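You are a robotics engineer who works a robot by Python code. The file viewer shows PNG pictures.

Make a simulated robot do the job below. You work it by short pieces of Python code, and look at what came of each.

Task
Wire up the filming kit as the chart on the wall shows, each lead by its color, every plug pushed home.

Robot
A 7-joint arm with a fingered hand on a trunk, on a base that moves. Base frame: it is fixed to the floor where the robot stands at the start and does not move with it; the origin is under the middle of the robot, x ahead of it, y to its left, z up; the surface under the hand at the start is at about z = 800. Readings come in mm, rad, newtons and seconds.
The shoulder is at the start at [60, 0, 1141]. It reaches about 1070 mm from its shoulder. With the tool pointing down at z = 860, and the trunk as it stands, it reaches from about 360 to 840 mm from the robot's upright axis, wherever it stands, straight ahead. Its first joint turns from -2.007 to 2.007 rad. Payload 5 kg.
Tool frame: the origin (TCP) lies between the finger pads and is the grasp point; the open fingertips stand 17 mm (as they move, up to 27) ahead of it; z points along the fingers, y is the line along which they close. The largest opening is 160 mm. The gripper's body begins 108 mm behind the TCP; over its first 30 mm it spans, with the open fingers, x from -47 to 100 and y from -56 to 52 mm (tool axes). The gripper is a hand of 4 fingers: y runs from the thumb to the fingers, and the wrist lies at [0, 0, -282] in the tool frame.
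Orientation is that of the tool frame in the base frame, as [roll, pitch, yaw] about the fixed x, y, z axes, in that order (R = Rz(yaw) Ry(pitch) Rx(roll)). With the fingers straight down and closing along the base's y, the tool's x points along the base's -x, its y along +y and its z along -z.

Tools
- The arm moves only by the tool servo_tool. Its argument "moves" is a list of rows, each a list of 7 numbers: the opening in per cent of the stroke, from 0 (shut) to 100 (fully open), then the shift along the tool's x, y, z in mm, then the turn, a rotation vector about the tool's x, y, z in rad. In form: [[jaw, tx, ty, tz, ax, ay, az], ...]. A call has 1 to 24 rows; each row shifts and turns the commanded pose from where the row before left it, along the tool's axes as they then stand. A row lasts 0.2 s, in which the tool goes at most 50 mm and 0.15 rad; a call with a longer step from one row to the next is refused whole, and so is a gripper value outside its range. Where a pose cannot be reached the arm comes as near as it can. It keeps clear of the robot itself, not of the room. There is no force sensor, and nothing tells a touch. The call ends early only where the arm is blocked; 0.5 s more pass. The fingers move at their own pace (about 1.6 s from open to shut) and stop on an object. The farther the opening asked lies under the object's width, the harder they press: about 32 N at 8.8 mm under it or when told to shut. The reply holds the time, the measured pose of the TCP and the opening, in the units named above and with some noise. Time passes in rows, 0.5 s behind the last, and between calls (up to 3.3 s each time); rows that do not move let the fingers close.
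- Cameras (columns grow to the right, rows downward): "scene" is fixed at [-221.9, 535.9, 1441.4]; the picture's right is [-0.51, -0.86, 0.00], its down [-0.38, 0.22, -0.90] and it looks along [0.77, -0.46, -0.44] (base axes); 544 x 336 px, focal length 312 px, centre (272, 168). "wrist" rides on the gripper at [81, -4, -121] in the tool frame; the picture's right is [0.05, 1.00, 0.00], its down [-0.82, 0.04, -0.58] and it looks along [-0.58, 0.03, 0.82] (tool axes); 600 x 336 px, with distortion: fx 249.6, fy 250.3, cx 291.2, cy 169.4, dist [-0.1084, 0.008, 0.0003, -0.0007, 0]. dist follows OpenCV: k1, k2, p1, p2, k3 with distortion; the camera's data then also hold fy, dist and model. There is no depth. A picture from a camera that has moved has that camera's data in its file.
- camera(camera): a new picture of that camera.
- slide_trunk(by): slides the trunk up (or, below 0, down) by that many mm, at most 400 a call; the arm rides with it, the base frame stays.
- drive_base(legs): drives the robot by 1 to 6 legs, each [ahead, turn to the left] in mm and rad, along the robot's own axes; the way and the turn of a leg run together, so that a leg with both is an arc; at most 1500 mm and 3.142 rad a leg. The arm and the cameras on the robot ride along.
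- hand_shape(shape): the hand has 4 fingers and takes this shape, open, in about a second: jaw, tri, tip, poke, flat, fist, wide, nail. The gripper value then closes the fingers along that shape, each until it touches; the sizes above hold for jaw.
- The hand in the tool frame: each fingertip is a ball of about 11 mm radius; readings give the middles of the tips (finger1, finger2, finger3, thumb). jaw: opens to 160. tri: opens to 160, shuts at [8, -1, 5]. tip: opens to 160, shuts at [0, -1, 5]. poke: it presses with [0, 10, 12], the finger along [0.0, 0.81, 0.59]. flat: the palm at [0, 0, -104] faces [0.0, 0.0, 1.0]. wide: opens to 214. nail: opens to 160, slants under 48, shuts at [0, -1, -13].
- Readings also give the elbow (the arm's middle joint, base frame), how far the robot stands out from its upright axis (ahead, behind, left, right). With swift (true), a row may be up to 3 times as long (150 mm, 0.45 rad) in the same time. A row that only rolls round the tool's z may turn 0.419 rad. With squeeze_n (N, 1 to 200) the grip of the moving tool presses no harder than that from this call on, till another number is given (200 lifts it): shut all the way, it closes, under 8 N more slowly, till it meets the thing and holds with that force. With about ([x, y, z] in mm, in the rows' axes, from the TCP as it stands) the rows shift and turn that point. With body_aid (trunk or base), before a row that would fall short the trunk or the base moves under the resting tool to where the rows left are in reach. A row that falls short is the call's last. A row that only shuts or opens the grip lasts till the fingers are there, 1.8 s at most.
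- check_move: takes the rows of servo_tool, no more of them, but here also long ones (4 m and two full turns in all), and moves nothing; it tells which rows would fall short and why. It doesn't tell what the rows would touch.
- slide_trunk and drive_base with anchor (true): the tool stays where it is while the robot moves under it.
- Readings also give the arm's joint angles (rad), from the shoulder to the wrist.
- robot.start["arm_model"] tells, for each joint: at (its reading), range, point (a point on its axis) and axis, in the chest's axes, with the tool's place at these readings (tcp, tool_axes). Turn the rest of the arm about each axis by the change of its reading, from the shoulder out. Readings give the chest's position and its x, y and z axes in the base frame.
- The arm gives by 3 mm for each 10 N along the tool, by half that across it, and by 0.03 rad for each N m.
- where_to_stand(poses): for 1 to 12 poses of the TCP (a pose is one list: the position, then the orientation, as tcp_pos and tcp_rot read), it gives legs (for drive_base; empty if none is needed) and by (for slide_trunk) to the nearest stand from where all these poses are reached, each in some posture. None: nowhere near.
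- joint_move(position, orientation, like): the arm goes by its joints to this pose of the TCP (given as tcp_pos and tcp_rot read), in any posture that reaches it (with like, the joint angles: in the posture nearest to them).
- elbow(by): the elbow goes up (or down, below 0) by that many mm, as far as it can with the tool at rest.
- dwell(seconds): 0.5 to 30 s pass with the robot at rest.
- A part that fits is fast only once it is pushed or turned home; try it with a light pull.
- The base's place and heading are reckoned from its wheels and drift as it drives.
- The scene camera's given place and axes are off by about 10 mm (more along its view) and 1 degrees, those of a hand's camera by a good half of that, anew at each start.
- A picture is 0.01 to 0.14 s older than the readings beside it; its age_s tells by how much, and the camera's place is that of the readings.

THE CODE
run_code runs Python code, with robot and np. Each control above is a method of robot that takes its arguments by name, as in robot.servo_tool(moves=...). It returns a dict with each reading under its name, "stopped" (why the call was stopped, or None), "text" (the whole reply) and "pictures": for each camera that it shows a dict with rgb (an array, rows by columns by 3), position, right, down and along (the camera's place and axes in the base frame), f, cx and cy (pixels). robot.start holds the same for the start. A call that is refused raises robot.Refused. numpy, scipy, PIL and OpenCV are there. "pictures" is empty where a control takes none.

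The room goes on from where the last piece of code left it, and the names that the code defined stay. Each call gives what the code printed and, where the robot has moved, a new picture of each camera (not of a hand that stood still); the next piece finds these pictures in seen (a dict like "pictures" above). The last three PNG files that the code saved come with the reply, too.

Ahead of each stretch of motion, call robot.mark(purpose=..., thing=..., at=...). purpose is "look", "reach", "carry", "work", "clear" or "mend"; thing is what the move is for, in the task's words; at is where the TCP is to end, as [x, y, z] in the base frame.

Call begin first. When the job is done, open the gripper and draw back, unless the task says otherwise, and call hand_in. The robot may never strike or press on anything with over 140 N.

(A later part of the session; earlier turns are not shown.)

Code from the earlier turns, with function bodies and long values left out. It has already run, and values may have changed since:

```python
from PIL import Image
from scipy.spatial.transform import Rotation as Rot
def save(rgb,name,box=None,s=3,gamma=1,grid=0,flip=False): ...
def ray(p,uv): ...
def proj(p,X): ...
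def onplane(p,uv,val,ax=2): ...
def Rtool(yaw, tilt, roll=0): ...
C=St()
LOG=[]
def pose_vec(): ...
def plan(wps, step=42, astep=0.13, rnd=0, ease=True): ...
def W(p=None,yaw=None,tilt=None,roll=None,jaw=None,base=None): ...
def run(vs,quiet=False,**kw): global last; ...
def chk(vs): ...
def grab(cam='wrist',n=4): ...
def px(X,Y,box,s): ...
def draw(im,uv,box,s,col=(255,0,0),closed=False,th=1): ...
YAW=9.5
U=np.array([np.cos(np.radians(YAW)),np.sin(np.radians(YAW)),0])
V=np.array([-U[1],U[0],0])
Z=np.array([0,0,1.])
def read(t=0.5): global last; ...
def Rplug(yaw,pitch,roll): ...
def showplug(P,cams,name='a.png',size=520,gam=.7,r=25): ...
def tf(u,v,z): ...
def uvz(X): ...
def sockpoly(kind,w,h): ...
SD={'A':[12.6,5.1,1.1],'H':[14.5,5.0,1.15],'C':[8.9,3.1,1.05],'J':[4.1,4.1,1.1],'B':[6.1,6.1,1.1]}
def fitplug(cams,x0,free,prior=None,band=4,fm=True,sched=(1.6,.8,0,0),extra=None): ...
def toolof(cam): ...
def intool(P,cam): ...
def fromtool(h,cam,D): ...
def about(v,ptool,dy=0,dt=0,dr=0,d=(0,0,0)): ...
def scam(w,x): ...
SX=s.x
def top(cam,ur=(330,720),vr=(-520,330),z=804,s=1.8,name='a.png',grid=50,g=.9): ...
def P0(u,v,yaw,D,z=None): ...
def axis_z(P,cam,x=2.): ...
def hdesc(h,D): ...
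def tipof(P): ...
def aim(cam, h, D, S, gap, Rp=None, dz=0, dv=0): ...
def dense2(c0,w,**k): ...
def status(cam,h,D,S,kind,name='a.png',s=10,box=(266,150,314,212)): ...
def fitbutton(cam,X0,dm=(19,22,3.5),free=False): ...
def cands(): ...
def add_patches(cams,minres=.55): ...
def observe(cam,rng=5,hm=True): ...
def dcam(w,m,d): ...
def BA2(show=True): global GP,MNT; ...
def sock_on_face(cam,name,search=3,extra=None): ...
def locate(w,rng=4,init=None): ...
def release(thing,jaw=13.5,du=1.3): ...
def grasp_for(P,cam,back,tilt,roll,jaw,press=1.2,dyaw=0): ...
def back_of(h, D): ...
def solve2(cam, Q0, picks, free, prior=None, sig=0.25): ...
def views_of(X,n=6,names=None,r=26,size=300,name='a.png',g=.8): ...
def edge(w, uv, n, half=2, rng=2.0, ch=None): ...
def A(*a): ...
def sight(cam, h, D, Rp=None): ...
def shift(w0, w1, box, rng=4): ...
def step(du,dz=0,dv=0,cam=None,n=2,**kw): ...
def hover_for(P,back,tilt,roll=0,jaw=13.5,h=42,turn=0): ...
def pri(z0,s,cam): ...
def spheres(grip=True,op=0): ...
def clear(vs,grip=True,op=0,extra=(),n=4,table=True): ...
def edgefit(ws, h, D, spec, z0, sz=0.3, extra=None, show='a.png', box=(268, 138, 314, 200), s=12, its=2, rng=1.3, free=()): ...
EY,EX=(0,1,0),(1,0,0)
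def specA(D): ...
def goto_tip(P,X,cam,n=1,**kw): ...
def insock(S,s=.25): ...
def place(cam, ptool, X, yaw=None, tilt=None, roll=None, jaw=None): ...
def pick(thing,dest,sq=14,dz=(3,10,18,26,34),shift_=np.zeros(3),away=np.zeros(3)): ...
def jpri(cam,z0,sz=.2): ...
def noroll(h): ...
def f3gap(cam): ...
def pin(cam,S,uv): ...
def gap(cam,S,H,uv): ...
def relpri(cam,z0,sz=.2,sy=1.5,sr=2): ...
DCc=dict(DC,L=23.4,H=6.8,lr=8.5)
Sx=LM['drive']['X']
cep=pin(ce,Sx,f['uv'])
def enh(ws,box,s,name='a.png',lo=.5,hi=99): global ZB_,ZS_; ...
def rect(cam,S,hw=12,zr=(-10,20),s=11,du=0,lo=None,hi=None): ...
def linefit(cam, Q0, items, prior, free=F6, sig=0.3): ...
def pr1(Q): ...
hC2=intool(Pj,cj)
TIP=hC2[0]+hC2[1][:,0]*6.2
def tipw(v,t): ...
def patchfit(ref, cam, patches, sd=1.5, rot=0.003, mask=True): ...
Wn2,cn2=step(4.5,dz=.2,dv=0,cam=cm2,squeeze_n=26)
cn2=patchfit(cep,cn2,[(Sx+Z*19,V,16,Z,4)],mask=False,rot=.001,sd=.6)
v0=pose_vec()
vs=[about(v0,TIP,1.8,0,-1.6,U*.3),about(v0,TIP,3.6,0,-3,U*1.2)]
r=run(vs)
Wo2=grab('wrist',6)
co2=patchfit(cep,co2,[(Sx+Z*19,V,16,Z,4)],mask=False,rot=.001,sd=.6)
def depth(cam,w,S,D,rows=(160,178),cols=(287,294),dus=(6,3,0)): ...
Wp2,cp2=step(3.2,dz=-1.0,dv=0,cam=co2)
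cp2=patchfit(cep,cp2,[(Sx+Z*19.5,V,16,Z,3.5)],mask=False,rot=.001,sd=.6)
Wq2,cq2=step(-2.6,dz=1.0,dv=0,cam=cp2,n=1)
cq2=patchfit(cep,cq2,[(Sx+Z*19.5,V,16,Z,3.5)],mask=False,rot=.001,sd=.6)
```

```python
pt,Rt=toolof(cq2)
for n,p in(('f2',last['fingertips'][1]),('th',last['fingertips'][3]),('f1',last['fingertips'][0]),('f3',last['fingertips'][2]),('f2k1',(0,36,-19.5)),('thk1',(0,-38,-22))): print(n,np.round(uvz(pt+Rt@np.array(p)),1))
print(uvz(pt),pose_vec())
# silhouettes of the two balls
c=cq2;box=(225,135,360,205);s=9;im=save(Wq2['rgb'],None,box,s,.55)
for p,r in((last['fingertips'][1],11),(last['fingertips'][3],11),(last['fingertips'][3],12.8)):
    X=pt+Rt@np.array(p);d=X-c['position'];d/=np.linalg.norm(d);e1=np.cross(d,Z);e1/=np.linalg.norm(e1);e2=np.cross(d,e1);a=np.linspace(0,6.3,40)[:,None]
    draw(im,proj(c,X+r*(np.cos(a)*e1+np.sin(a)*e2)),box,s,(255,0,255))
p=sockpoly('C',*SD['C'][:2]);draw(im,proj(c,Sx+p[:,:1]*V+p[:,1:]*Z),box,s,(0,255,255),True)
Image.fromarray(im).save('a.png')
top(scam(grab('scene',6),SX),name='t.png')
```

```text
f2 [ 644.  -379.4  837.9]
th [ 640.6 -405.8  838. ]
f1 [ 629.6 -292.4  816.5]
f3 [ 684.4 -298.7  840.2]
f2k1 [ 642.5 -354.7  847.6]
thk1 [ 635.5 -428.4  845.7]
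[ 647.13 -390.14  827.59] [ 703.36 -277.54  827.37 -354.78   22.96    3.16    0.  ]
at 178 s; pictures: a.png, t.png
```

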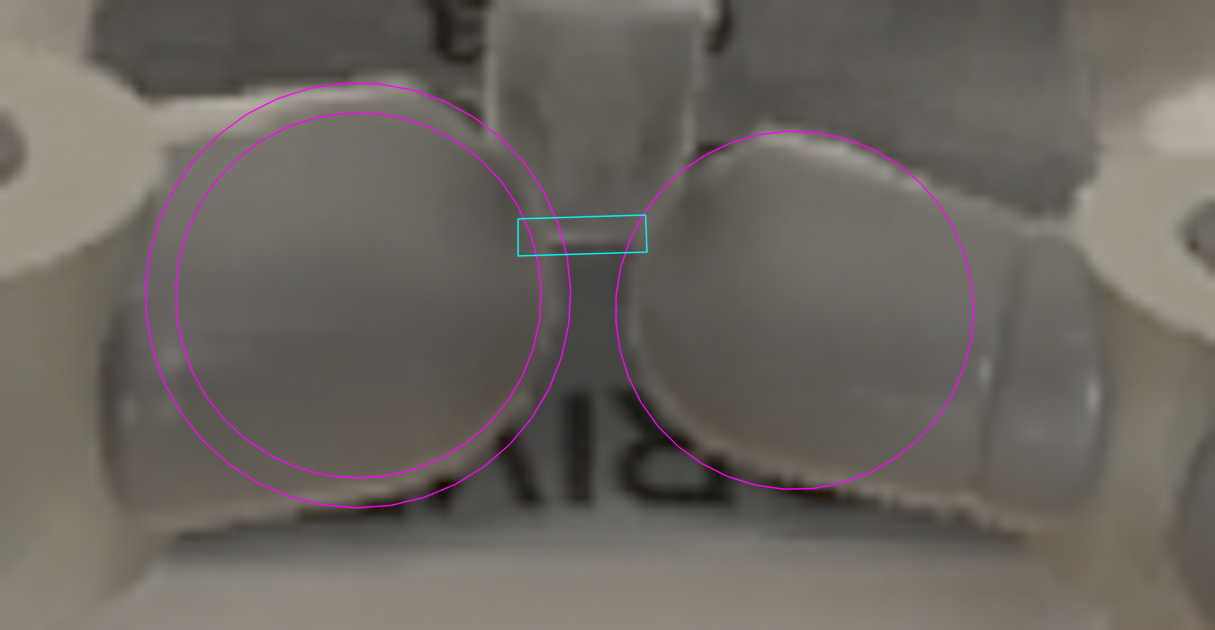

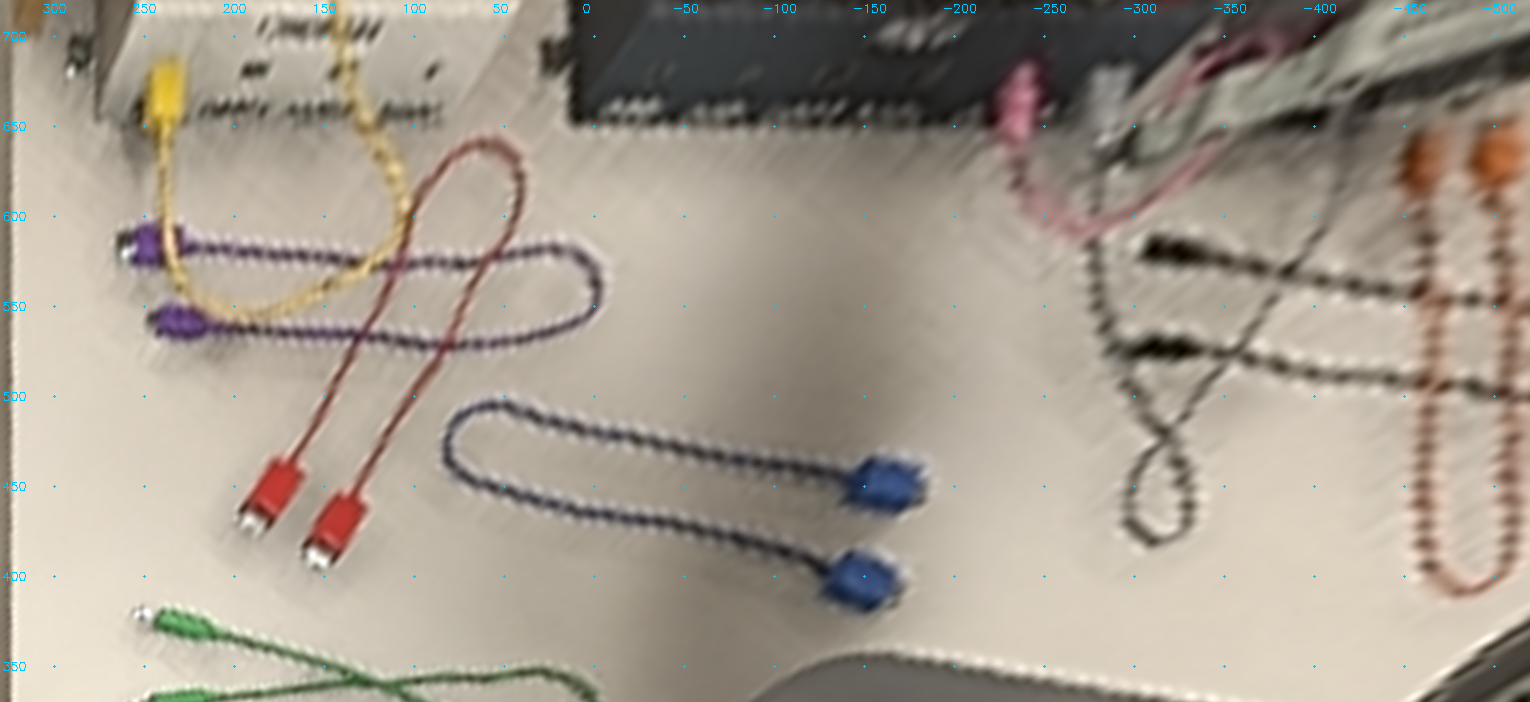

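```python
for v,r in LOG[-75:]:
    ft=r['fingertips'];print(r['clock'],np.round(uvz(v[:3]),1).tolist(),np.round(v[3:],1).tolist(),'e',np.round(uvz(np.array(r['tcp_pos'])-v[:3]),1).tolist(),'w',r['gripper_width'],[[round(x) for x in f[1:]] for f in ft])
```

```text
9.9 [[115, -8], [15, -12], [113, -6], [-18, -14]]
90.4 [521.8, -84.0, 801.6] [-45.5, 10.0, 2.0, 0.0] e [0.1, 0.2, 2.8] w 8.6 [[114, -6], [15, -12], [114, -5], [-18, -14]]
93.3 [521.8, -84.0, 835.6] [-45.5, 10.0, 2.0, 0.0] e [-0.1, -1.7, 0.2] w 6.0 [[95, 5], [15, -10], [95, 4], [-18, -13]]
96.1 [616.4, -263.0, 829.2] [18.8, 10.1, -1.4, 0.0] e [0.1, -1.7, -0.5] w 4.8 [[93, 5], [15, -10], [94, 5], [-18, -13]]
97.2 [623.7, -260.4, 826.8] [18.6, 10.4, 0.9, 0.0] e [-0.5, -1.6, 0.9] w 4.8 [[93, 5], [15, -10], [94, 5], [-18, -13]]
97.7 [625.4, -260.1, 824.0] [18.6, 10.4, 0.9, 0.0] e [-0.2, -2.4, 2.8] w 4.7 [[93, 5], [15, -10], [94, 5], [-18, -13]]
99.8 [628.9, -259.6, 824.0] [18.6, 10.4, 0.9, 0.0] e [-2.4, -0.6, 2.2] w 4.8 [[93, 5], [15, -10], [94, 5], [-18, -13]]
100.5 [631.9, -259.2, 824.0] [18.6, 10.4, 0.9, 0.0] e [-3.9, -2.0, 2.7] w 4.8 [[93, 5], [15, -10], [94, 5], [-18, -13]]
101.1 [633.9, -258.8, 824.0] [18.6, 10.4, 0.9, 0.0] e [-5.4, -1.2, 1.4] w 4.8 [[93, 5], [15, -10], [94, 5], [-18, -13]]
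101.6 [628.7, -259.4, 824.9] [18.6, 10.4, 0.9, 0.0] e [-0.2, -0.7, 0.8] w 4.7 [[93, 5], [15, -10], [94, 5], [-18, -13]]
102.9 [628.6, -255.8, 824.9] [21.6, 10.4, 0.9, 0.0] e [-0.5, -3.1, 0.8] w 5.7 [[93, 5], [15, -10], [94, 5], [-19, -12]]
103.4 [628.6, -255.8, 824.9] [21.6, 10.4, 0.9, 0.0] e [-0.7, -2.8, 0.6] w 5.7 [[93, 5], [15, -10], [94, 5], [-19, -12]]
104.7 [628.6, -255.8, 824.9] [21.6, 10.4, 0.9, 7.5] e [-0.6, -0.4, 0.7] w 12.5 [[120, -10], [18, -11], [118, -9], [-19, -14]]
106.3 [628.6, -254.8, 823.9] [22.6, 10.4, 0.9, 0.0] e [-0.8, -0.3, 1.1] w 0.0 [[120, -11], [8, -13], [122, -11], [-12, -12]]
107.4 [634.6, -254.2, 823.9] [22.6, 10.4, 0.9, 0.0] e [0.6, 0.3, 0.9] w 0.0 [[101, 1], [6, -13], [107, -1], [-11, -14]]
108.8 [634.6, -254.2, 823.9] [22.6, 10.4, 0.9, 14.0] e [0.7, 0.3, 0.7] w 22.5 [[125, -15], [21, -12], [124, -15], [-23, -14]]
109.9 [617.8, -254.1, 824.0] [14.6, 10.4, 5.9, 14.0] e [0.3, 1.0, -0.2] w 22.5 [[125, -15], [21, -12], [124, -15], [-23, -14]]
111.1 [612.8, -251.7, 804.2] [14.6, 10.4, 8.0, 14.0] e [-1.2, -0.7, 0.5] w 22.5 [[125, -15], [21, -12], [124, -15], [-23, -14]]
112.8 [614.0, -250.8, 804.2] [14.6, 10.4, 8.0, 0.0] e [-0.7, -0.6, -0.5] w 2.7 [[117, -8], [8, -14], [116, -7], [-14, -15]]
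113.7 [615.2, -250.8, 808.7] [14.6, 10.4, 8.0, 0.0] e [-3.1, 0.1, -1.0] w 0.0 [[96, 5], [5, -14], [97, 3], [-11, -15]]
114.8 [619.7, -251.8, 812.9] [14.6, 10.4, 8.0, 0.0] e [-4.8, -0.6, -0.4] w 0.0 [[96, 6], [5, -14], [95, 4], [-11, -15]]
115.6 [625.7, -251.8, 812.9] [14.6, 10.4, 8.0, 0.0] e [-5.3, -1.7, 0.5] w 0.0 [[96, 6], [5, -14], [95, 4], [-11, -15]]
116.2 [628.2, -252.2, 812.9] [14.6, 10.4, 8.0, 0.0] e [-8.3, -2.2, 1.4] w 0.0 [[96, 6], [5, -14], [95, 4], [-11, -15]]
117.0 [618.6, -253.7, 812.9] [14.6, 10.4, 8.0, 0.0] e [-0.2, 0.0, 1.8] w 0.0 [[96, 6], [5, -14], [95, 4], [-11, -15]]
117.6 [616.6, -253.7, 812.9] [14.6, 10.4, 8.0, 0.0] e [0.5, -1.0, 1.9] w 0.0 [[96, 6], [4, -14], [95, 4], [-11, -15]]
118.8 [616.6, -253.7, 812.9] [14.6, 10.4, 8.0, 12.0] e [0.3, -0.2, 1.9] w 20.7 [[124, -14], [21, -12], [118, -9], [-23, -15]]
120.9 [596.6, -51.1, 844.5] [27.5, 20.0, 3.0, 11.0] e [-0.4, -0.5, 1.0] w 17.9 [[120, -10], [20, -12], [118, -10], [-22, -14]]
122.2 [598.5, -52.7, 803.1] [31.2, 20.0, 3.0, 11.0] e [0.7, -0.0, 1.8] w 17.3 [[123, -13], [19, -12], [122, -12], [-21, -14]]
123.9 [598.5, -52.7, 803.1] [31.2, 20.0, 3.0, 0.0] e [-0.4, 1.9, 2.9] w 3.7 [[118, -10], [12, -11], [105, 1], [-16, -13]]
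125.6 [598.5, -52.7, 837.1] [31.2, 20.0, 3.0, 0.0] e [-0.3, 0.4, 2.1] w 1.2 [[106, 1], [12, -12], [106, 0], [-16, -12]]
128.7 [614.9, -390.9, 833.0] [7.8, 17.5, 0.1, 0.0] e [0.9, -3.0, 1.4] w 0.1 [[93, 4], [4, -18], [106, 0], [-16, -10]]
131.7 [575.0, -140.0, 808.5] [18.0, 6.0, 9.0, 0.0] e [-0.1, -0.5, 1.9] w 0.1 [[93, 4], [4, -16], [106, 0], [-15, -11]]
137.0 [464.5, -357.2, 877.0] [-173.0, 7.5, 0.0, 10.0] e [0.0, 0.7, 1.3] w 15.6 [[125, -15], [18, -12], [125, -14], [-20, -13]]
138.3 [459.7, -435.4, 844.5] [-192.5, 8.0, 0.0, 10.0] e [0.8, 0.2, 0.6] w 15.6 [[125, -15], [18, -12], [125, -14], [-20, -13]]
139.4 [455.3, -434.9, 801.2] [-189.8, 8.0, 0.0, 10.0] e [-0.2, -1.1, 0.5] w 15.6 [[125, -15], [18, -12], [125, -14], [-20, -13]]
141.7 [455.3, -434.9, 801.2] [-189.8, 8.0, 0.0, 0.0] e [-1.1, -1.4, 2.5] w 1.3 [[118, -9], [9, -12], [107, 0], [-15, -14]]
143.2 [455.3, -422.9, 835.2] [-189.8, 8.0, 0.0, 0.0] e [0.9, -1.5, -0.9] w 1.2 [[95, 4], [9, -12], [104, 2], [-15, -14]]
147.8 [609.2, -214.2, 826.8] [-343.3, 9.3, 1.0, 0.0] e [-0.4, 0.6, 0.9] w 1.1 [[95, 4], [9, -12], [104, 2], [-15, -14]]
149.1 [618.8, -212.5, 823.2] [-343.6, 5.8, 1.1, 0.0] e [0.7, -1.3, -0.5] w 1.1 [[95, 4], [9, -12], [104, 2], [-15, -14]]
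150.0 [620.8, -211.1, 822.3] [-343.6, 5.8, 1.1, 0.0] e [-0.2, 0.6, 0.3] w 0.9 [[95, 4], [10, -11], [104, 2], [-15, -14]]
150.8 [624.8, -211.5, 821.7] [-343.6, 5.8, 1.1, 0.0] e [-0.6, -1.2, -0.1] w 0.9 [[95, 4], [10, -11], [104, 2], [-15, -14]]
151.5 [628.8, -210.7, 821.7] [-343.6, 5.8, 1.1, 0.0] e [-3.3, -0.1, 0.1] w 0.7 [[95, 4], [10, -11], [104, 2], [-15, -14]]
152.9 [625.6, -210.7, 821.7] [-343.6, 5.8, 1.1, 7.0] e [-0.1, -0.4, -0.6] w 12.2 [[98, 3], [17, -10], [107, 0], [-20, -15]]
153.8 [612.2, -212.5, 821.7] [-344.6, 8.8, 1.1, 7.0] e [-0.3, 0.4, -0.2] w 12.8 [[114, -7], [16, -12], [114, -6], [-18, -14]]
155.5 [614.0, -211.3, 818.1] [-344.6, 8.8, 1.1, 0.0] e [-0.9, -1.0, 1.2] w 0.1 [[109, -3], [9, -10], [110, -2], [-13, -13]]
156.7 [623.0, -207.7, 821.1] [-344.6, 8.8, 1.1, 0.0] e [-3.5, -1.7, -0.0] w 0.1 [[96, 6], [8, -12], [96, 4], [-13, -13]]
157.5 [628.5, -207.7, 821.1] [-344.6, 8.8, 1.1, 0.0] e [-4.9, -0.7, -0.0] w 0.1 [[96, 6], [8, -12], [93, 5], [-13, -13]]
158.2 [631.0, -207.7, 821.1] [-344.6, 8.8, 1.1, 0.0] e [-7.3, -1.2, -0.2] w 0.1 [[96, 6], [9, -13], [93, 5], [-13, -13]]
159.1 [621.7, -208.7, 821.1] [-344.6, 8.8, 1.1, 0.0] e [1.6, 0.6, 0.1] w 0.1 [[96, 6], [9, -13], [93, 5], [-13, -12]]
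159.9 [622.9, -208.7, 821.1] [-344.6, 8.8, 1.1, 14.0] e [1.1, 0.6, 0.8] w 18.9 [[122, -13], [22, -13], [122, -12], [-25, -13]]
162.6 [607.6, -378.0, 841.9] [-353.5, 24.0, 5.0, 14.0] e [2.3, 0.7, 0.8] w 24.1 [[126, -15], [22, -13], [125, -15], [-24, -14]]
163.9 [609.8, -379.1, 802.8] [-352.5, 24.0, 4.5, 14.0] e [-0.1, 1.4, -0.2] w 23.6 [[126, -15], [22, -13], [125, -15], [-24, -14]]
165.2 [609.8, -379.1, 802.8] [-352.5, 24.0, 4.5, 0.0] e [0.7, 1.3, 1.3] w 7.3 [[121, -12], [12, -12], [119, -11], [-17, -14]]
167.0 [608.8, -390.1, 832.8] [-349.5, 24.0, 1.5, 0.0] e [-1.3, -1.1, -0.5] w 4.3 [[96, 3], [12, -10], [97, 5], [-17, -13]]
168.8 [630.6, -390.6, 826.8] [-346.2, 22.9, 11.0, 0.0] e [-3.1, -1.5, -1.8] w 3.5 [[94, 5], [12, -10], [96, 4], [-17, -13]]
169.7 [630.1, -390.5, 828.2] [-344.7, 22.9, 15.0, 0.0] e [0.2, 0.9, -0.1] w 3.2 [[94, 5], [12, -10], [92, 5], [-17, -13]]
170.3 [632.9, -391.1, 827.2] [-345.2, 22.9, 14.0, 0.0] e [0.3, -2.4, -0.0] w 3.2 [[94, 5], [12, -10], [94, 5], [-17, -13]]
171.1 [635.6, -389.7, 825.3] [-345.2, 22.9, 14.0, 0.0] e [-0.0, -0.7, 0.8] w 3.0 [[94, 5], [12, -10], [94, 5], [-17, -13]]
172.1 [639.6, -389.7, 827.3] [-345.2, 22.9, 14.0, 0.0] e [-0.9, -1.0, 0.4] w 3.1 [[95, 5], [12, -10], [94, 5], [-17, -13]]
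173.4 [636.7, -387.1, 827.1] [-357.4, 23.0, 6.9, 0.0] e [0.2, -0.6, 4.7] w 1.1 [[95, 5], [11, -11], [100, 2], [-17, -11]]
174.6 [636.7, -389.1, 827.1] [-358.4, 23.0, 6.2, 0.0] e [1.1, -0.2, 0.5] w 0.7 [[93, 4], [12, -10], [95, 5], [-16, -12]]
175.5 [641.7, -388.9, 827.2] [-358.4, 23.0, 6.2, 0.0] e [-2.0, 1.1, 0.3] w 1.1 [[95, 6], [12, -10], [94, 4], [-15, -13]]
176.1 [646.2, -388.9, 827.4] [-358.4, 23.0, 6.2, 0.0] e [-6.1, 0.8, 0.3] w 0.7 [[95, 6], [12, -12], [95, 5], [-16, -12]]
176.8 [647.3, -389.8, 827.4] [-354.8, 23.0, 3.2, 0.0] e [-4.5, 1.9, 1.9] w 0.2 [[95, 6], [12, -12], [95, 5], [-16, -12]]
177.7 [650.5, -389.8, 826.4] [-354.8, 23.0, 3.2, 0.0] e [-3.1, -0.3, 1.6] w 0.1 [[95, 6], [11, -10], [95, 5], [-16, -12]]
178.2 [647.9, -389.8, 827.4] [-354.8, 23.0, 3.2, 0.0] e [0.6, 0.3, 0.5] w 0.1 [[95, 6], [11, -10], [95, 5], [-16, -12]]
at 178 s; pictures: none, as the robot has not moved
```

```python
v0=pose_vec()
va=W(C.p-U*9-V*3+Z*2,C.yaw-2,21,5)
vb=W(tf(618,-414,822),YAW-9-360,14,10)
vc=W(tf(613,-419,807.8),YAW-9-360,12,10)
vs=[W(C.p-U*3.5-V*.5+Z*.5)]+plan([va,vb,W(vc[:3]+Z*3,base=vc)],step=16,astep=.07,rnd=5,ease=False)+[vc]
clear(vs,n=8);r=chk(vs);print(len(vs))
for v in vs: print(np.round(uvz(v[:3])),np.round(uvz(tipw(v,np.array([-30.2,94.7,4.7])))),np.round(uvz(tipw(v,np.array([30.2,94.7,4.7])))))
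```

```text
clearance: [(-1.1, 'f3k1', 'box2', 'row', 5.0), (0.5, 'f3', 'box0', 'row', 0.0), (1.7, 'f1', 'box9', 'row', 5.0), (3.3, 'f2k1', 'box2', 'row', 0.0), (3.4, 'th', 'box9', 'row', 5.0), (3.6, 'f2', 'box2', 'row', 0.0), (4.9, 'th', 'box2', 'row', 0.0), (6.7, 'thk1', 'box9', 'row', 5.0)]
every row is in reach
fingertips at the last pose, as now bent (base frame): [[645.0, -217.0, 814.0], [672.0, -303.0, 821.0], [703.0, -219.0, 827.0], [672.0, -330.0, 817.0]]
6
[ 644. -390.  828.] [ 681. -299.  841.] [ 626. -293.  817.]
[ 638. -394.  829.] [ 678. -305.  844.] [ 622. -296.  823.]
[ 629. -403.  826.] [ 671. -315.  843.] [ 614. -305.  825.]
[ 620. -412.  822.] [ 664. -325.  841.] [ 606. -314.  826.]
[ 613. -419.  811.] [ 658. -332.  829.] [ 600. -321.  817.]
[ 613. -419.  808.] [ 658. -332.  826.] [ 600. -321.  814.]
at 178 s; pictures: scene, wrist
```

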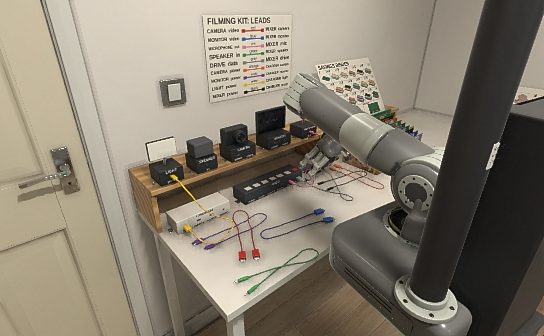

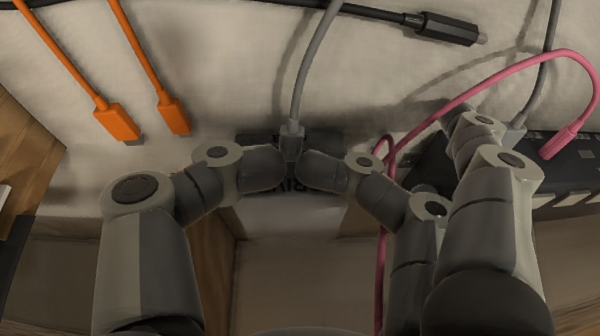

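```python
vb=W(tf(616,-410,822),YAW-8-360,14,10)
vc=W(tf(611,-414,807.8),YAW-8-360,12,10)
vs=[W(C.p-U*3.5-V*.5+Z*.5)]+plan([va,vb,W(vc[:3]+Z*3,base=vc)],step=16,astep=.07,rnd=5,ease=False)+[vc]
clear(vs,n=4)
robot.mark(purpose='mend',thing='grey lead, USB-C plug: set down to grip anew',at=list(vc[:3].round()))
r=run(vs);Wa=grab('wrist',4)
r=run([W(jaw=13.5),W(jaw=13.5)],squeeze_n=200);print(r['fingertips'])
Wb=grab('wrist',8);cb=locate(Wb);print(cb['n'],uvz(toolof(cb)[0]-C.p))
enh([Wa,Wb],(255,100,325,200),8)
```

```text
clearance: [(0.5, 'f3', 'box0', 'row', 0.0), (1.7, 'f1', 'box9', 'row', 5.0), (3.3, 'f2k1', 'box2', 'row', 0.0), (3.4, 'th', 'box9', 'row', 5.0)]
t 179.9 tcp [671.7, -308.9, 809.3] err [ 0.75 -1.42  1.5 ] roterr(mrad) [ 1. -1. -2.] w 0.1 stop None
t 181.0 tcp [671.3, -307.6, 809.6] err [ 0.35 -0.12  1.8 ] roterr(mrad) [ 1. -1. -2.] w 21.2 stop None
[[30.7, 124.0, -15.4], [0.5, 21.7, -11.3], [-30.1, 125.8, -14.4], [0.5, -22.9, -13.9]]
3 [-0.36 -0.61  1.76]
at 181 s; pictures: scene, wrist, a.png
```

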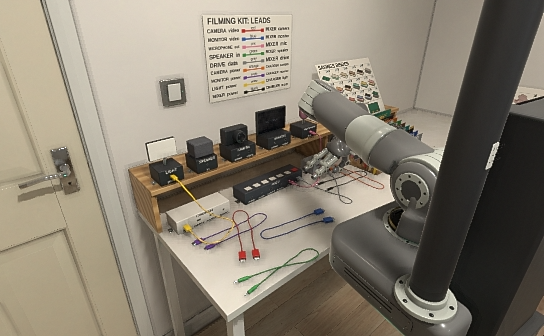

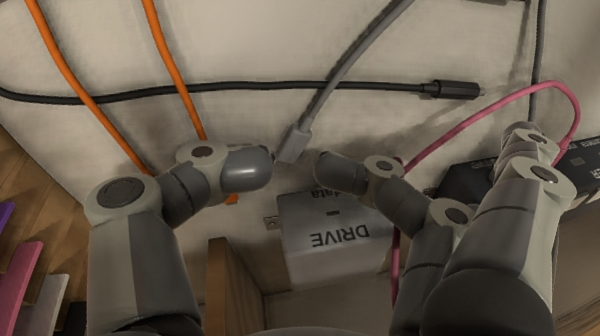

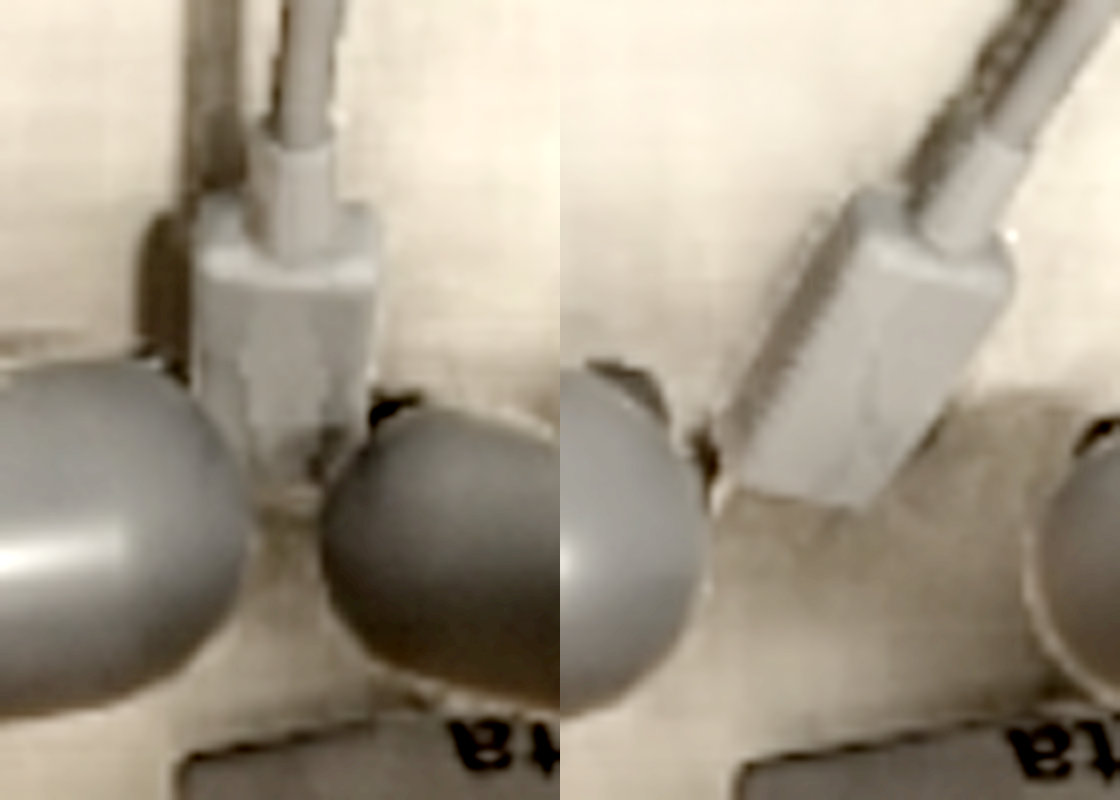

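```python
zp_=lambda X,Y:px(X%560,Y,(255,100,325,200),8)
Q=P0(603,-412,-35,DCc)
Pg=solve2(cb,Q,[('reR',zp_(868,245),(1,1)),('reL',zp_(1008,275),(1,1)),('frR',zp_(738,478),(1,1)),('frL',zp_(862,507),(1,1)),('rbR',zp_(862,192),(1,1))],['x','y','yaw','roll','pitch'],lambda Q:[Q['roll']/2,Q['pitch']/2],sig=.5)
print(uvz(Pg['pos']),Pg['yaw']-YAW,Pg['roll'],Pg['pitch'],Pg['rms'])
Pg2=fitplug([cb],Pg,['x','y','yaw','L','W'],sched=(.8,0,0));print(uvz(Pg2['pos']),Pg2['yaw']-YAW,Pg2['L'],Pg2['W'],Pg2['rms'])
showplug(Pg,[cb],'a.png');showplug(Pg2,[cb],'b.png')
print(last['joint angles'],last["joints allow a turn about the tool's z of"])
for dy in(0,8,16):
    wg=grasp_for(Pg,cb,7,12,2.5,13.5,press=.6,dyaw=dy);print(dy,np.round(uvz(wg[:3]),1),wg[3:]);clear([wg],grip=False,op=8,n=5);chk([wg])
```

```text
[ 615.69 -419.89  803.6 ] -31.59551000570286 -1.7795621775572819 2.136039893521472 0.6018905101481112
[ 616.47 -419.97  803.6 ] -30.459545290569473 24.60625730428348 12.554308295060544 0.49408739772729443
[-0.017, 1.333, -1.1, 1.332, 1.023, 1.534, 2.983] [0.175, -6.283]
0 [ 603.4 -409.4  801.6] [-382.1   12.     2.5   13.5]
clearance: [(-0.7, 'th', 'box9', 'row', 0.0), (1.3, 'f2', 'box9', 'row', 0.0), (2.4, 'f1', 'box9', 'row', 0.0), (4.1, 'f1', 'box0', 'row', 0.0), (5.5, 'thk1', 'box9', 'row', 0.0)]
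would fall short: row 1 (row 1: the arm would meet the robot's body; short by 5.0 mm and 0.192 rad; another posture of the arm reaches the last pose; with body_aid the robot looks for a place from which the rows are in reach)
fingertips at the last pose, as now bent (base frame): [[679.0, -178.0, 816.0], [669.0, -283.0, 815.0], [734.0, -199.0, 829.0], [651.0, -325.0, 815.0]]
8 [ 603.2 -409.2  801.6] [-374.1   12.     2.5   13.5]
clearance: [(-0.7, 'th', 'box9', 'row', 0.0), (1.3, 'f2', 'box9', 'row', 0.0), (2.4, 'f1', 'box9', 'row', 0.0), (5.5, 'thk1', 'box9', 'row', 0.0), (7.0, 'f1', 'box11', 'row', 0.0)]
would fall short: row 1 (row 1: the arm would meet the robot's body; short by 3.0 mm and 0.07 rad; another posture of the arm reaches the last pose; with body_aid the robot looks for a place from which the rows are in reach)
fingertips at the last pose, as now bent (base frame): [[661.0, -176.0, 816.0], [666.0, -283.0, 815.0], [718.0, -190.0, 828.0], [654.0, -326.0, 815.0]]
16 [ 603.  -409.1  801.6] [-366.1   12.     2.5   13.5]
clearance: [(-0.7, 'th', 'box9', 'row', 0.0), (-0.3, 'f3', 'box0', 'row', 0.0), (1.3, 'f2', 'box9', 'row', 0.0), (2.4, 'f1', 'box9', 'row', 0.0), (5.5, 'thk1', 'box9', 'row', 0.0)]
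every row is in reach
fingertips at the last pose, as now bent (base frame): [[643.0, -178.0, 816.0], [662.0, -282.0, 815.0], [702.0, -184.0, 828.0], [657.0, -327.0, 815.0]]
at 181 s; pictures: scene, wrist, a.png, b.png
```

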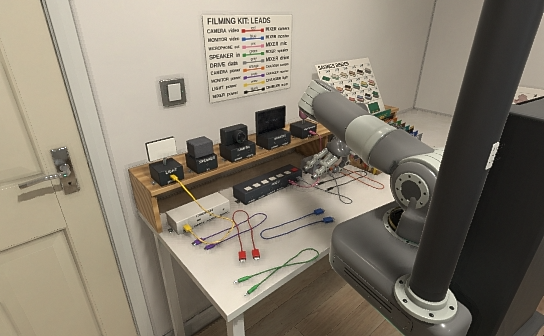

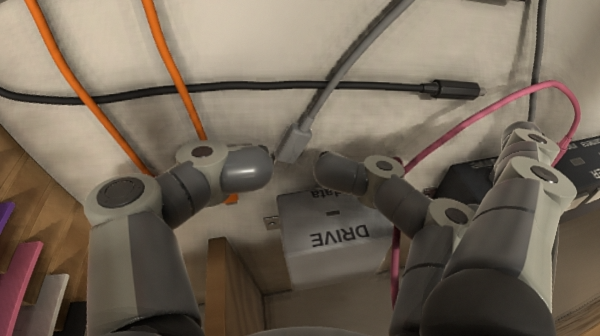

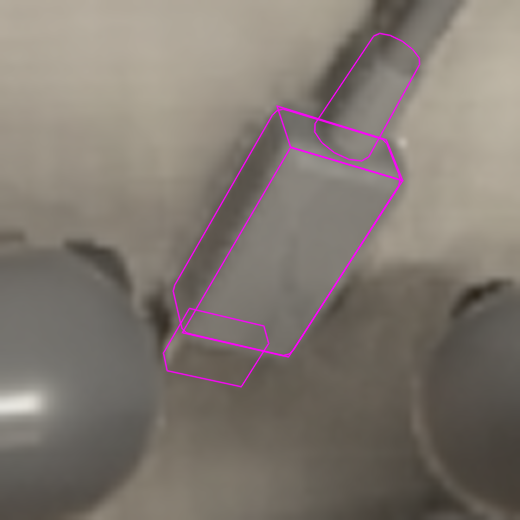

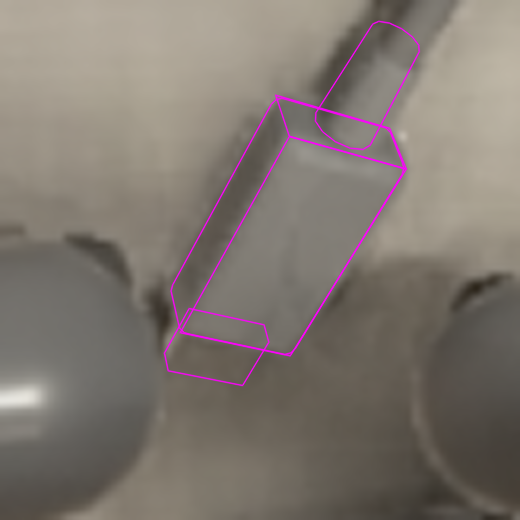

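```python
Pg3=dict(Pg);wg=grasp_for(Pg,cb,5.5,12,2.8,14,press=.3,dyaw=15.3);wg[:3]+=Rtool(*wg[3:6])@[0,-4.6,0]*[1,1,0];print(np.round(uvz(wg[:3]),1),wg[3:])
w1=W(np.r_[wg[:2],808.6]+U*2.5,wg[3]+1,12,10,14);w2=W(np.r_[wg[:2],804.6],wg[3],12,5.5,14)
vs=[(pose_vec()+w1)/2,w1,w2,wg]
for v in vs: print(np.round(uvz(v[:3])),np.round(uvz(tipw(v,np.array([-30.2,125.5,-14.4]))),1),np.round(uvz(tipw(v,np.array([-36,139,-11]))),1),np.round(uvz(tipw(v,np.array([-24,139,-11]))),1))
r=chk(vs)
if 'every row' in r['text']:
    robot.mark(purpose='reach',thing='grey lead, USB-C plug',at=list(wg[:3].round()))
    r=run(vs);print(r['fingertips']);Wa=grab('wrist',6);ca=dense2(cb,Wa);print(ca['q'],ca['dev'],uvz(toolof(ca)[0]))
    enh([Wb,Wa],(255,100,325,200),8)
```

```text
[ 600.4 -412.7  801.9] [-366.8   12.     2.8   14. ]
[ 607. -413.  808.] [ 657.2 -301.1  850. ] [ 666.2 -289.   850.3] [ 654.8 -286.2  847.8]
[ 603. -413.  809.] [ 660.2 -303.9  850.4] [ 670.  -292.4  850.7] [ 658.7 -288.9  848.2]
[ 600. -413.  805.] [ 660.4 -302.1  836.9] [ 670.4 -290.8  836.1] [ 659.2 -287.3  833.6]
[ 600. -413.  802.] [ 660.8 -300.8  828.4] [ 670.7 -289.5  826.9] [ 659.5 -286.1  824.4]
every row is in reach
fingertips at the last pose, as now bent (base frame): [[643.0, -182.0, 817.0], [661.0, -287.0, 815.0], [701.0, -188.0, 830.0], [655.0, -331.0, 815.0]]
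t 182.3 tcp [659.3, -308.2, 802.7] err [-1.   -0.25  0.77] roterr(mrad) [ 5. -0.  0.] w 22.3 stop None
[[30.7, 124.0, -15.4], [0.5, 21.7, -11.3], [-30.1, 125.8, -14.4], [0.7, -24.2, -14.7]]
1.05413818359375 [-0.73  0.77 -0.17] [ 599.31 -412.28  803.58]
at 182 s; pictures: scene, wrist, a.png
```

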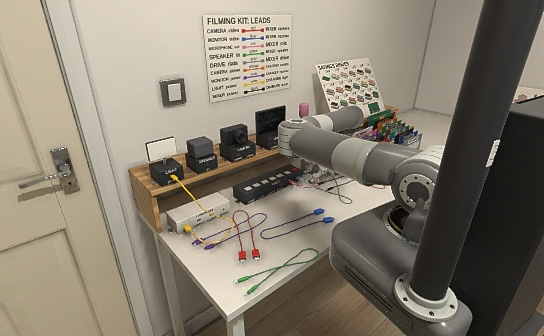

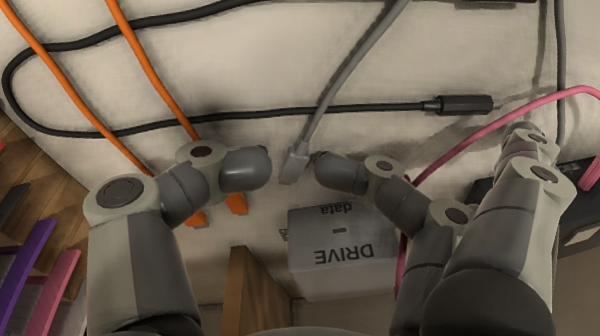

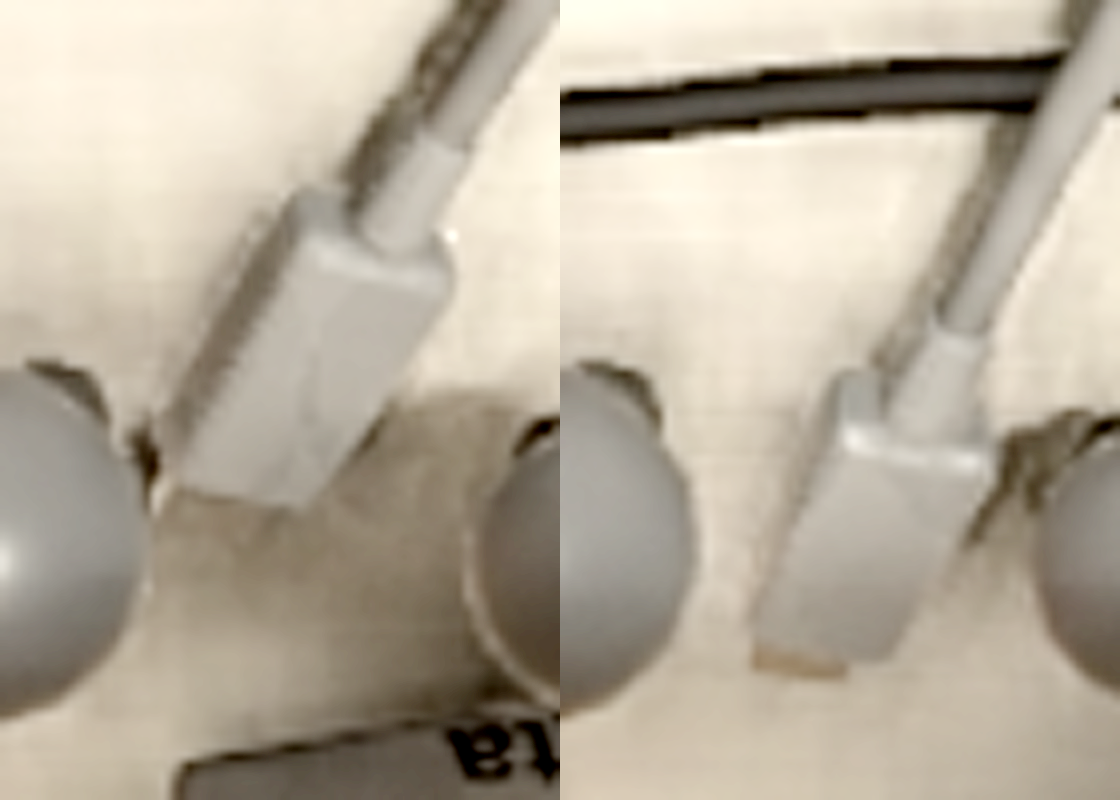

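```python
Pa=solve2(ca,Pg,[('reR',zp_(845,440),(1,1)),('reL',zp_(990,465),(1,1)),('frR',zp_(762,640),(1,1)),('frL',zp_(888,660),(1,1)),('rbR',zp_(843,375),(1,1))],['x','y','yaw','roll','pitch'],lambda Q:[Q['roll']/2,Q['pitch']/2],sig=.5)
h_=intool(Pa,ca);hdesc(h_,DCc);print('rear',h_[0]-h_[1][:,0]*23.4,uvz(Pa['pos']-Pg['pos']))
f=Rtool(C.yaw,0,0)@[-1,0,0];rearx=(h_[0]-h_[1][:,0]*23.4)[0];sh=f*float(np.clip(6.2-rearx,0,2.5));print('shift',sh)
p=C.p+sh
r=run(([W(p)] if np.any(sh) else [])+[W(p,jaw=0),W(p,jaw=0)],quiet=True,squeeze_n=15);print('closed',r['gripper_width'],r['fingertips']);Wb=grab('wrist',3)
robot.mark(purpose='carry',thing='grey lead, USB-C plug to DRIVE data',at=list(tf(630,-391,826).round()))
y0=C.yaw
r=run([W(p+Z*3),W(p+Z*10,y0+1),W(p+Z*18+V*4+U*1,y0+4),W(p+Z*27+V*11+U*2,y0+8,roll=2.2),W(p+Z*33+V*18+U*3,y0+11,roll=1.5)]);print(r['fingertips'],r['joint angles'])
We=grab('wrist',10);ce=locate(We);print(ce['n'],uvz(toolof(ce)[0]-C.p));enh([Wb,We],(262,125,322,200),10)
```

```text
front [-17.39  -2.44   3.45] tip [-23.28  -3.97   4.63] rel yaw -14.6 pitch -11.0 roll -7.5
rear [ 4.84  3.34 -1.03] [0.05 0.52 0.  ]
shift [ 1.35 -0.16  0.  ]
closed 3.8 [[30.3, 111.2, -5.2], [0.4, 12.2, -10.7], [-30.2, 108.0, -2.1], [0.0, -16.9, -13.5]]
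t 185.7 tcp [661.4, -287.9, 833.7] err [-0.24  1.96 -1.23] roterr(mrad) [ 1.  0. -1.] w 2.7 stop None
[[30.1, 95.5, 4.0], [0.4, 12.2, -10.7], [-30.0, 94.2, 3.8], [0.0, -16.9, -13.5]] [-0.258, 1.562, -1.501, 1.513, 1.215, 1.784, 2.815]
2 [-0.86  1.45 -0.16]
at 186 s; pictures: scene, wrist, a.png
```

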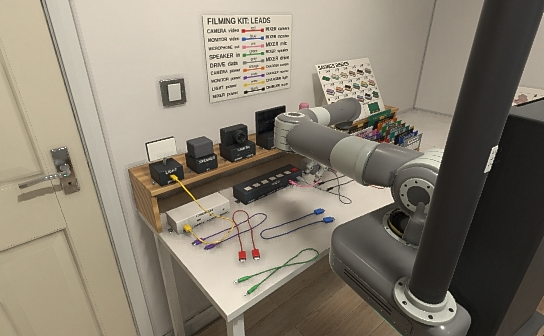

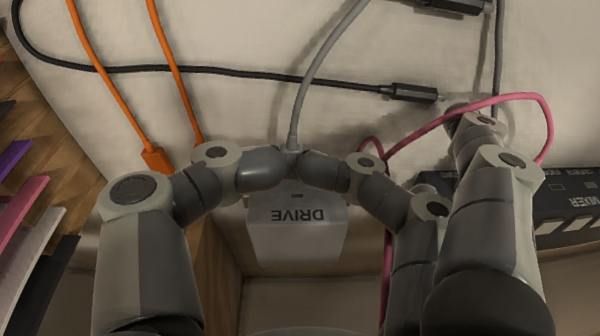

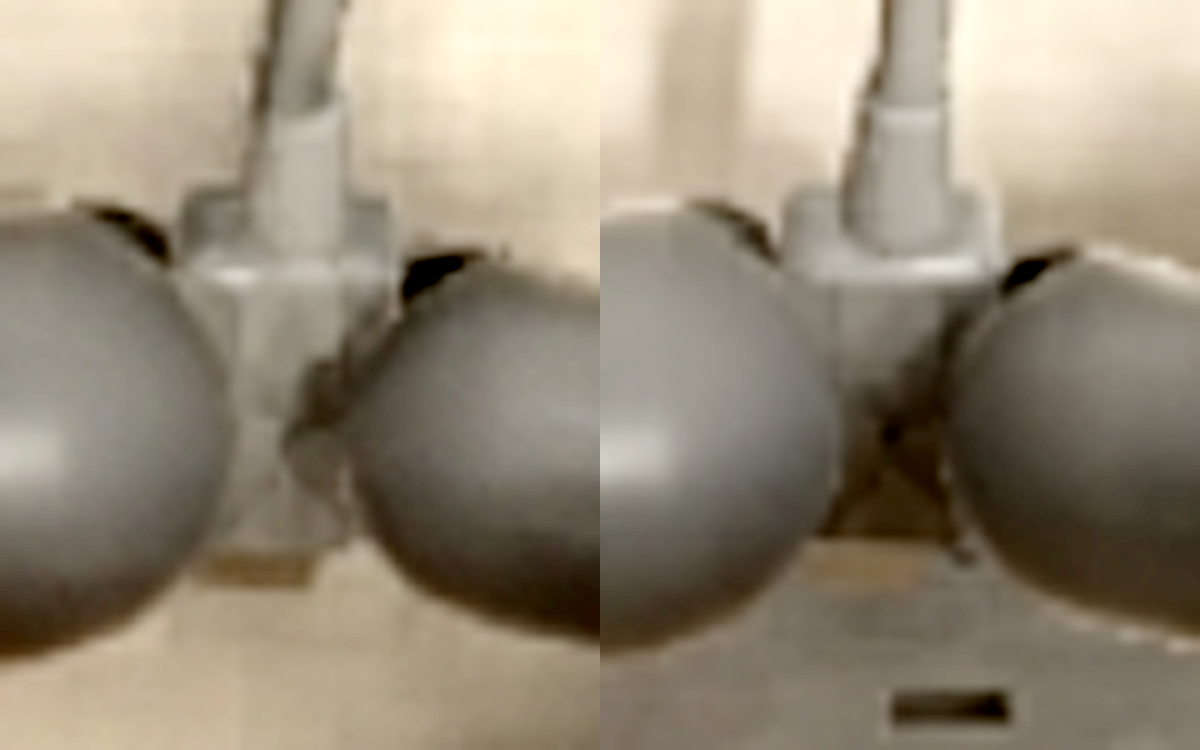

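```python
RB=[1,0,-1]
E=dict(tip1=edge(We,(285,183),(0,1),1.5,1.3,RB),tip2=edge(We,(291,183),(0,1),1.5,1.3,RB),tipl=edge(We,(285,183),(0,1),1.5,1.3),tipl2=edge(We,(291,183),(0,1),1.5,1.3),nl=edge(We,(294,181),(1,0),1,1.5,RB),nr=edge(We,(282,181.5),(1,0),.7,1.5,RB),
 f1=edge(We,(286,178.5),(0,1),1.5,1.3),f2=edge(We,(292,178.7),(0,1),1.5,1.3),rt1=edge(We,(284,152.6),(0,1),1.5,1.2),rt2=edge(We,(297,152.6),(0,1),1.5,1.2),rb1=edge(We,(283,144),(0,1),1,1.3),rb2=edge(We,(298.5,144),(0,1),1,1.3),rr=edge(We,(280,147),(1,0),1.5,1.3),rl=edge(We,(301,148),(1,0),1.5,1.3))
for k,v in E.items(): print(k,v)
print('Wb',edge(Wb,(284,183.2),(0,1),1.5,1.3),edge(Wb,(290,183.2),(0,1),1.5,1.3),edge(Wb,(293,181.7),(1,0),.8,1.3),edge(Wb,(280,147),(1,0),1.5,1.3),edge(Wb,(300.5,147),(1,0),1.5,1.3))
hs=dict(t1=edge(We,(294,193.7),(0,1),1.5,1.2),t2=edge(We,(300,193.7),(0,1),1.5,1.2),b1=edge(We,(294,196.8),(0,1),1.5,1.2),b2=edge(We,(300,196.8),(0,1),1.5,1.2),r=edge(We,(291,195.3),(1,0),.7,1.2),l=edge(We,(302.5,195.3),(1,0),.7,1.2))
for k,v in hs.items(): print(k,v,np.round(uvz(onplane(ce,v,Sx[0],0)*0+ (lambda d:ce['position']+d*((Sx-ce['position'])@U)/(d@U))(ray(ce,v))-Sx),2))
enh([We],(272,135,310,202),15)
```

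```text
tip1 [285.   183.45]
tip2 [291.   183.55]
tipl [285.  182.4]
tipl2 [291.   183.55]
nl [294.15 181.  ]
nr [281.6 181.5]
f1 [286.   178.55]
f2 [292.  178.7]
rt1 [284.  152.6]
rt2 [297.   152.15]
rb1 [283.   142.85]
rb2 [298.5  143.15]
rr [278.25 147.  ]
rl [301.6 148. ]
Wb [284.   183.45] [290.  183.5] [293.1 181.7] [279.6 147. ] [300.5 147. ]
t1 [294.   193.55] [ 0.   -1.57 -2.4 ]
t2 [300.   193.55] [-0.    3.09 -2.28]
b1 [294. 197.] [ 0.   -1.6   0.91]
b2 [300.   196.95] [-0.    3.    0.98]
r [290.55 195.3 ] [ 0.   -4.24 -0.78]
l [302.5 195.3] [-0.    4.97 -0.54]
at 186 s; pictures: a.png
```

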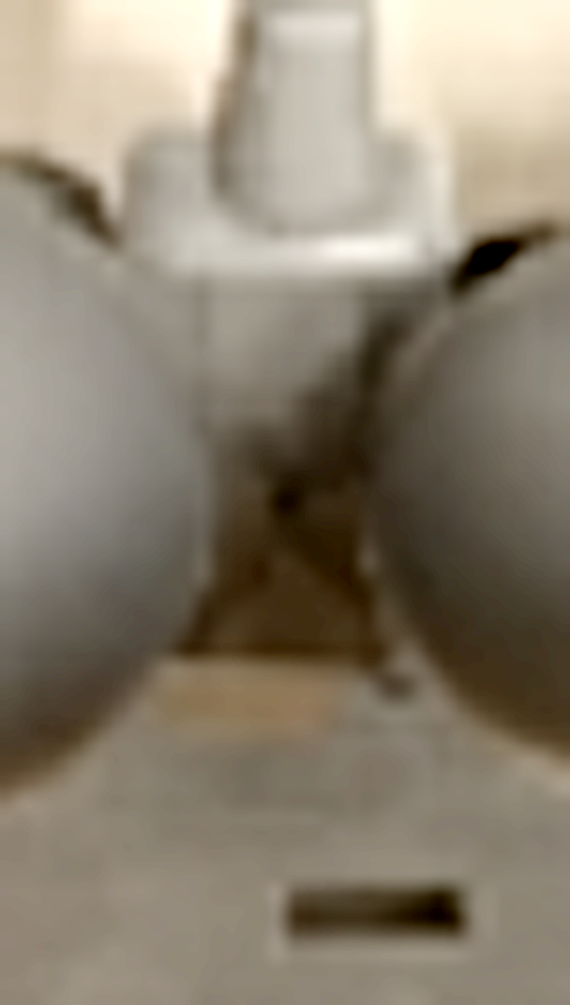

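```python
SD['C']=[9.2,3.3,1.05];DCc['w']=8.4
cep2=pin(ce,Sx,(296.5,195.27))
def fitC(cam,D,E,z0,Q0,sr=2.5):
    L_,W_,H_,l_,w_,h_=[D[k] for k in 'L W H l w h'.split()];e=.35
    it=[((l_,0,h_/2),EY,p) for p in E['tip']]+[((l_*.75,w_/2,h_/2),EX,p) for p in E.get('nl',[])]+[((l_*.75,-w_/2,h_/2),EX,p) for p in E.get('nr',[])]
    it+=[((-e,0,H_/2-e),EY,p) for p in E.get('front',[])]+[((-L_+e,0,H_/2-e),EY,p) for p in E.get('rear',[])]+[((-L_+e,0,-H_/2+e),EY,p) for p in E.get('rearb',[])]
    it+=[((-L_+.8,W_/2,0),(0,0,1),p) for p in E.get('rl',[])]+[((-L_+.8,-W_/2,0),(0,0,1),p) for p in E.get('rr',[])]
    def prr(Q):
        hh=intool(Q,cam);y,p_,r_=Rot.from_matrix(np.diag([-1.,1,-1])@hh[1]).as_euler('ZYX',degrees=True);return [(axis_z(Q,cam)-z0)/.15,y/4,r_/sr]
    P=linefit(cam,Q0,it,prr);h=intool(P,cam);hdesc(h,D);print(P['res'],P['sd']);return h
Ee=dict(tip=[(285,183.45),(291,183.52)],nl=[(294.15,181)],nr=[(281.6,181.5)],front=[(286,178.55),(292,178.7)],rear=[(284,152.0),(297,151.7)],rearb=[(283,143.3),(298.5,143.4)],rr=[(279.7,147)],rl=[(301.3,148)])
hC3=fitC(cep2,DCc,Ee,1.5,fromtool(h_,cep2,DCc));print(back_of(hC3,DCc))
_=status(cep2,hC3,DCc,Sx,'C',s=12,box=(270,135,312,202));TIP=hC3[0]+hC3[1][:,0]*6.2
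sv=sight(cep2,hC3,DCc);print('sight',uvz(sv))
for yw,rl in((0,0),(-3,0),(-4,1),(-6,1)):
    vt=aim(cep2,hC3,DCc,Sx,0,Rplug(YAW+yw,0,rl));off=toolof(cep2)[0]-C.p;print(yw,rl,np.round(vt[3:6]+[360-YAW,0,0],1),'f3',np.round(uvz(tipw(vt,np.array([-30,94.2,3.8]))+off),1),'f1',np.round(uvz(tipw(vt,np.array([30,95.5,4]))+off),1))
```

```text
pin [ 0.33 -0.35  0.44]
front [-16.54  -1.9    4.64] tip [-22.65  -1.91   5.7 ] rel yaw -0.1 pitch -9.8 roll -4.4
[-0.5 -0.6 -1.   0.5 -0.2 -0.6 -3.3 -1.6  2.8  3.4  1.1 -0.7 -0.5 -0.  -1.8] {'x': 0.16, 'y': 0.12, 'z': 0.17, 'yaw': 0.42, 'pitch': 0.4, 'roll': 1.48}
(np.float64(4.264386868837242), np.float64(13.503547906551432))
tip - socket (u,v,z) [-28.56  -5.5   10.46] yaw -5.6 pitch 2.1 roll -2.8
sight [ 0.74  0.07 -0.67]
0 0 [0.3 9.9 4.3] f3 [ 662.2 -296.9  834.2] f1 [ 603.2 -295.1  823.8]
-3 0 [-2.7  9.9  4.3] f3 [ 667.2 -297.4  834.2] f1 [ 608.3 -292.5  823.8]
-4 1 [-3.7  9.9  5.3] f3 [ 668.9 -297.8  835.9] f1 [ 610.1 -291.7  825.5]
-6 1 [-5.7  9.9  5.3] f3 [ 672.2 -298.3  835.9] f1 [ 613.6 -290.1  825.5]
at 186 s; pictures: a.png
```

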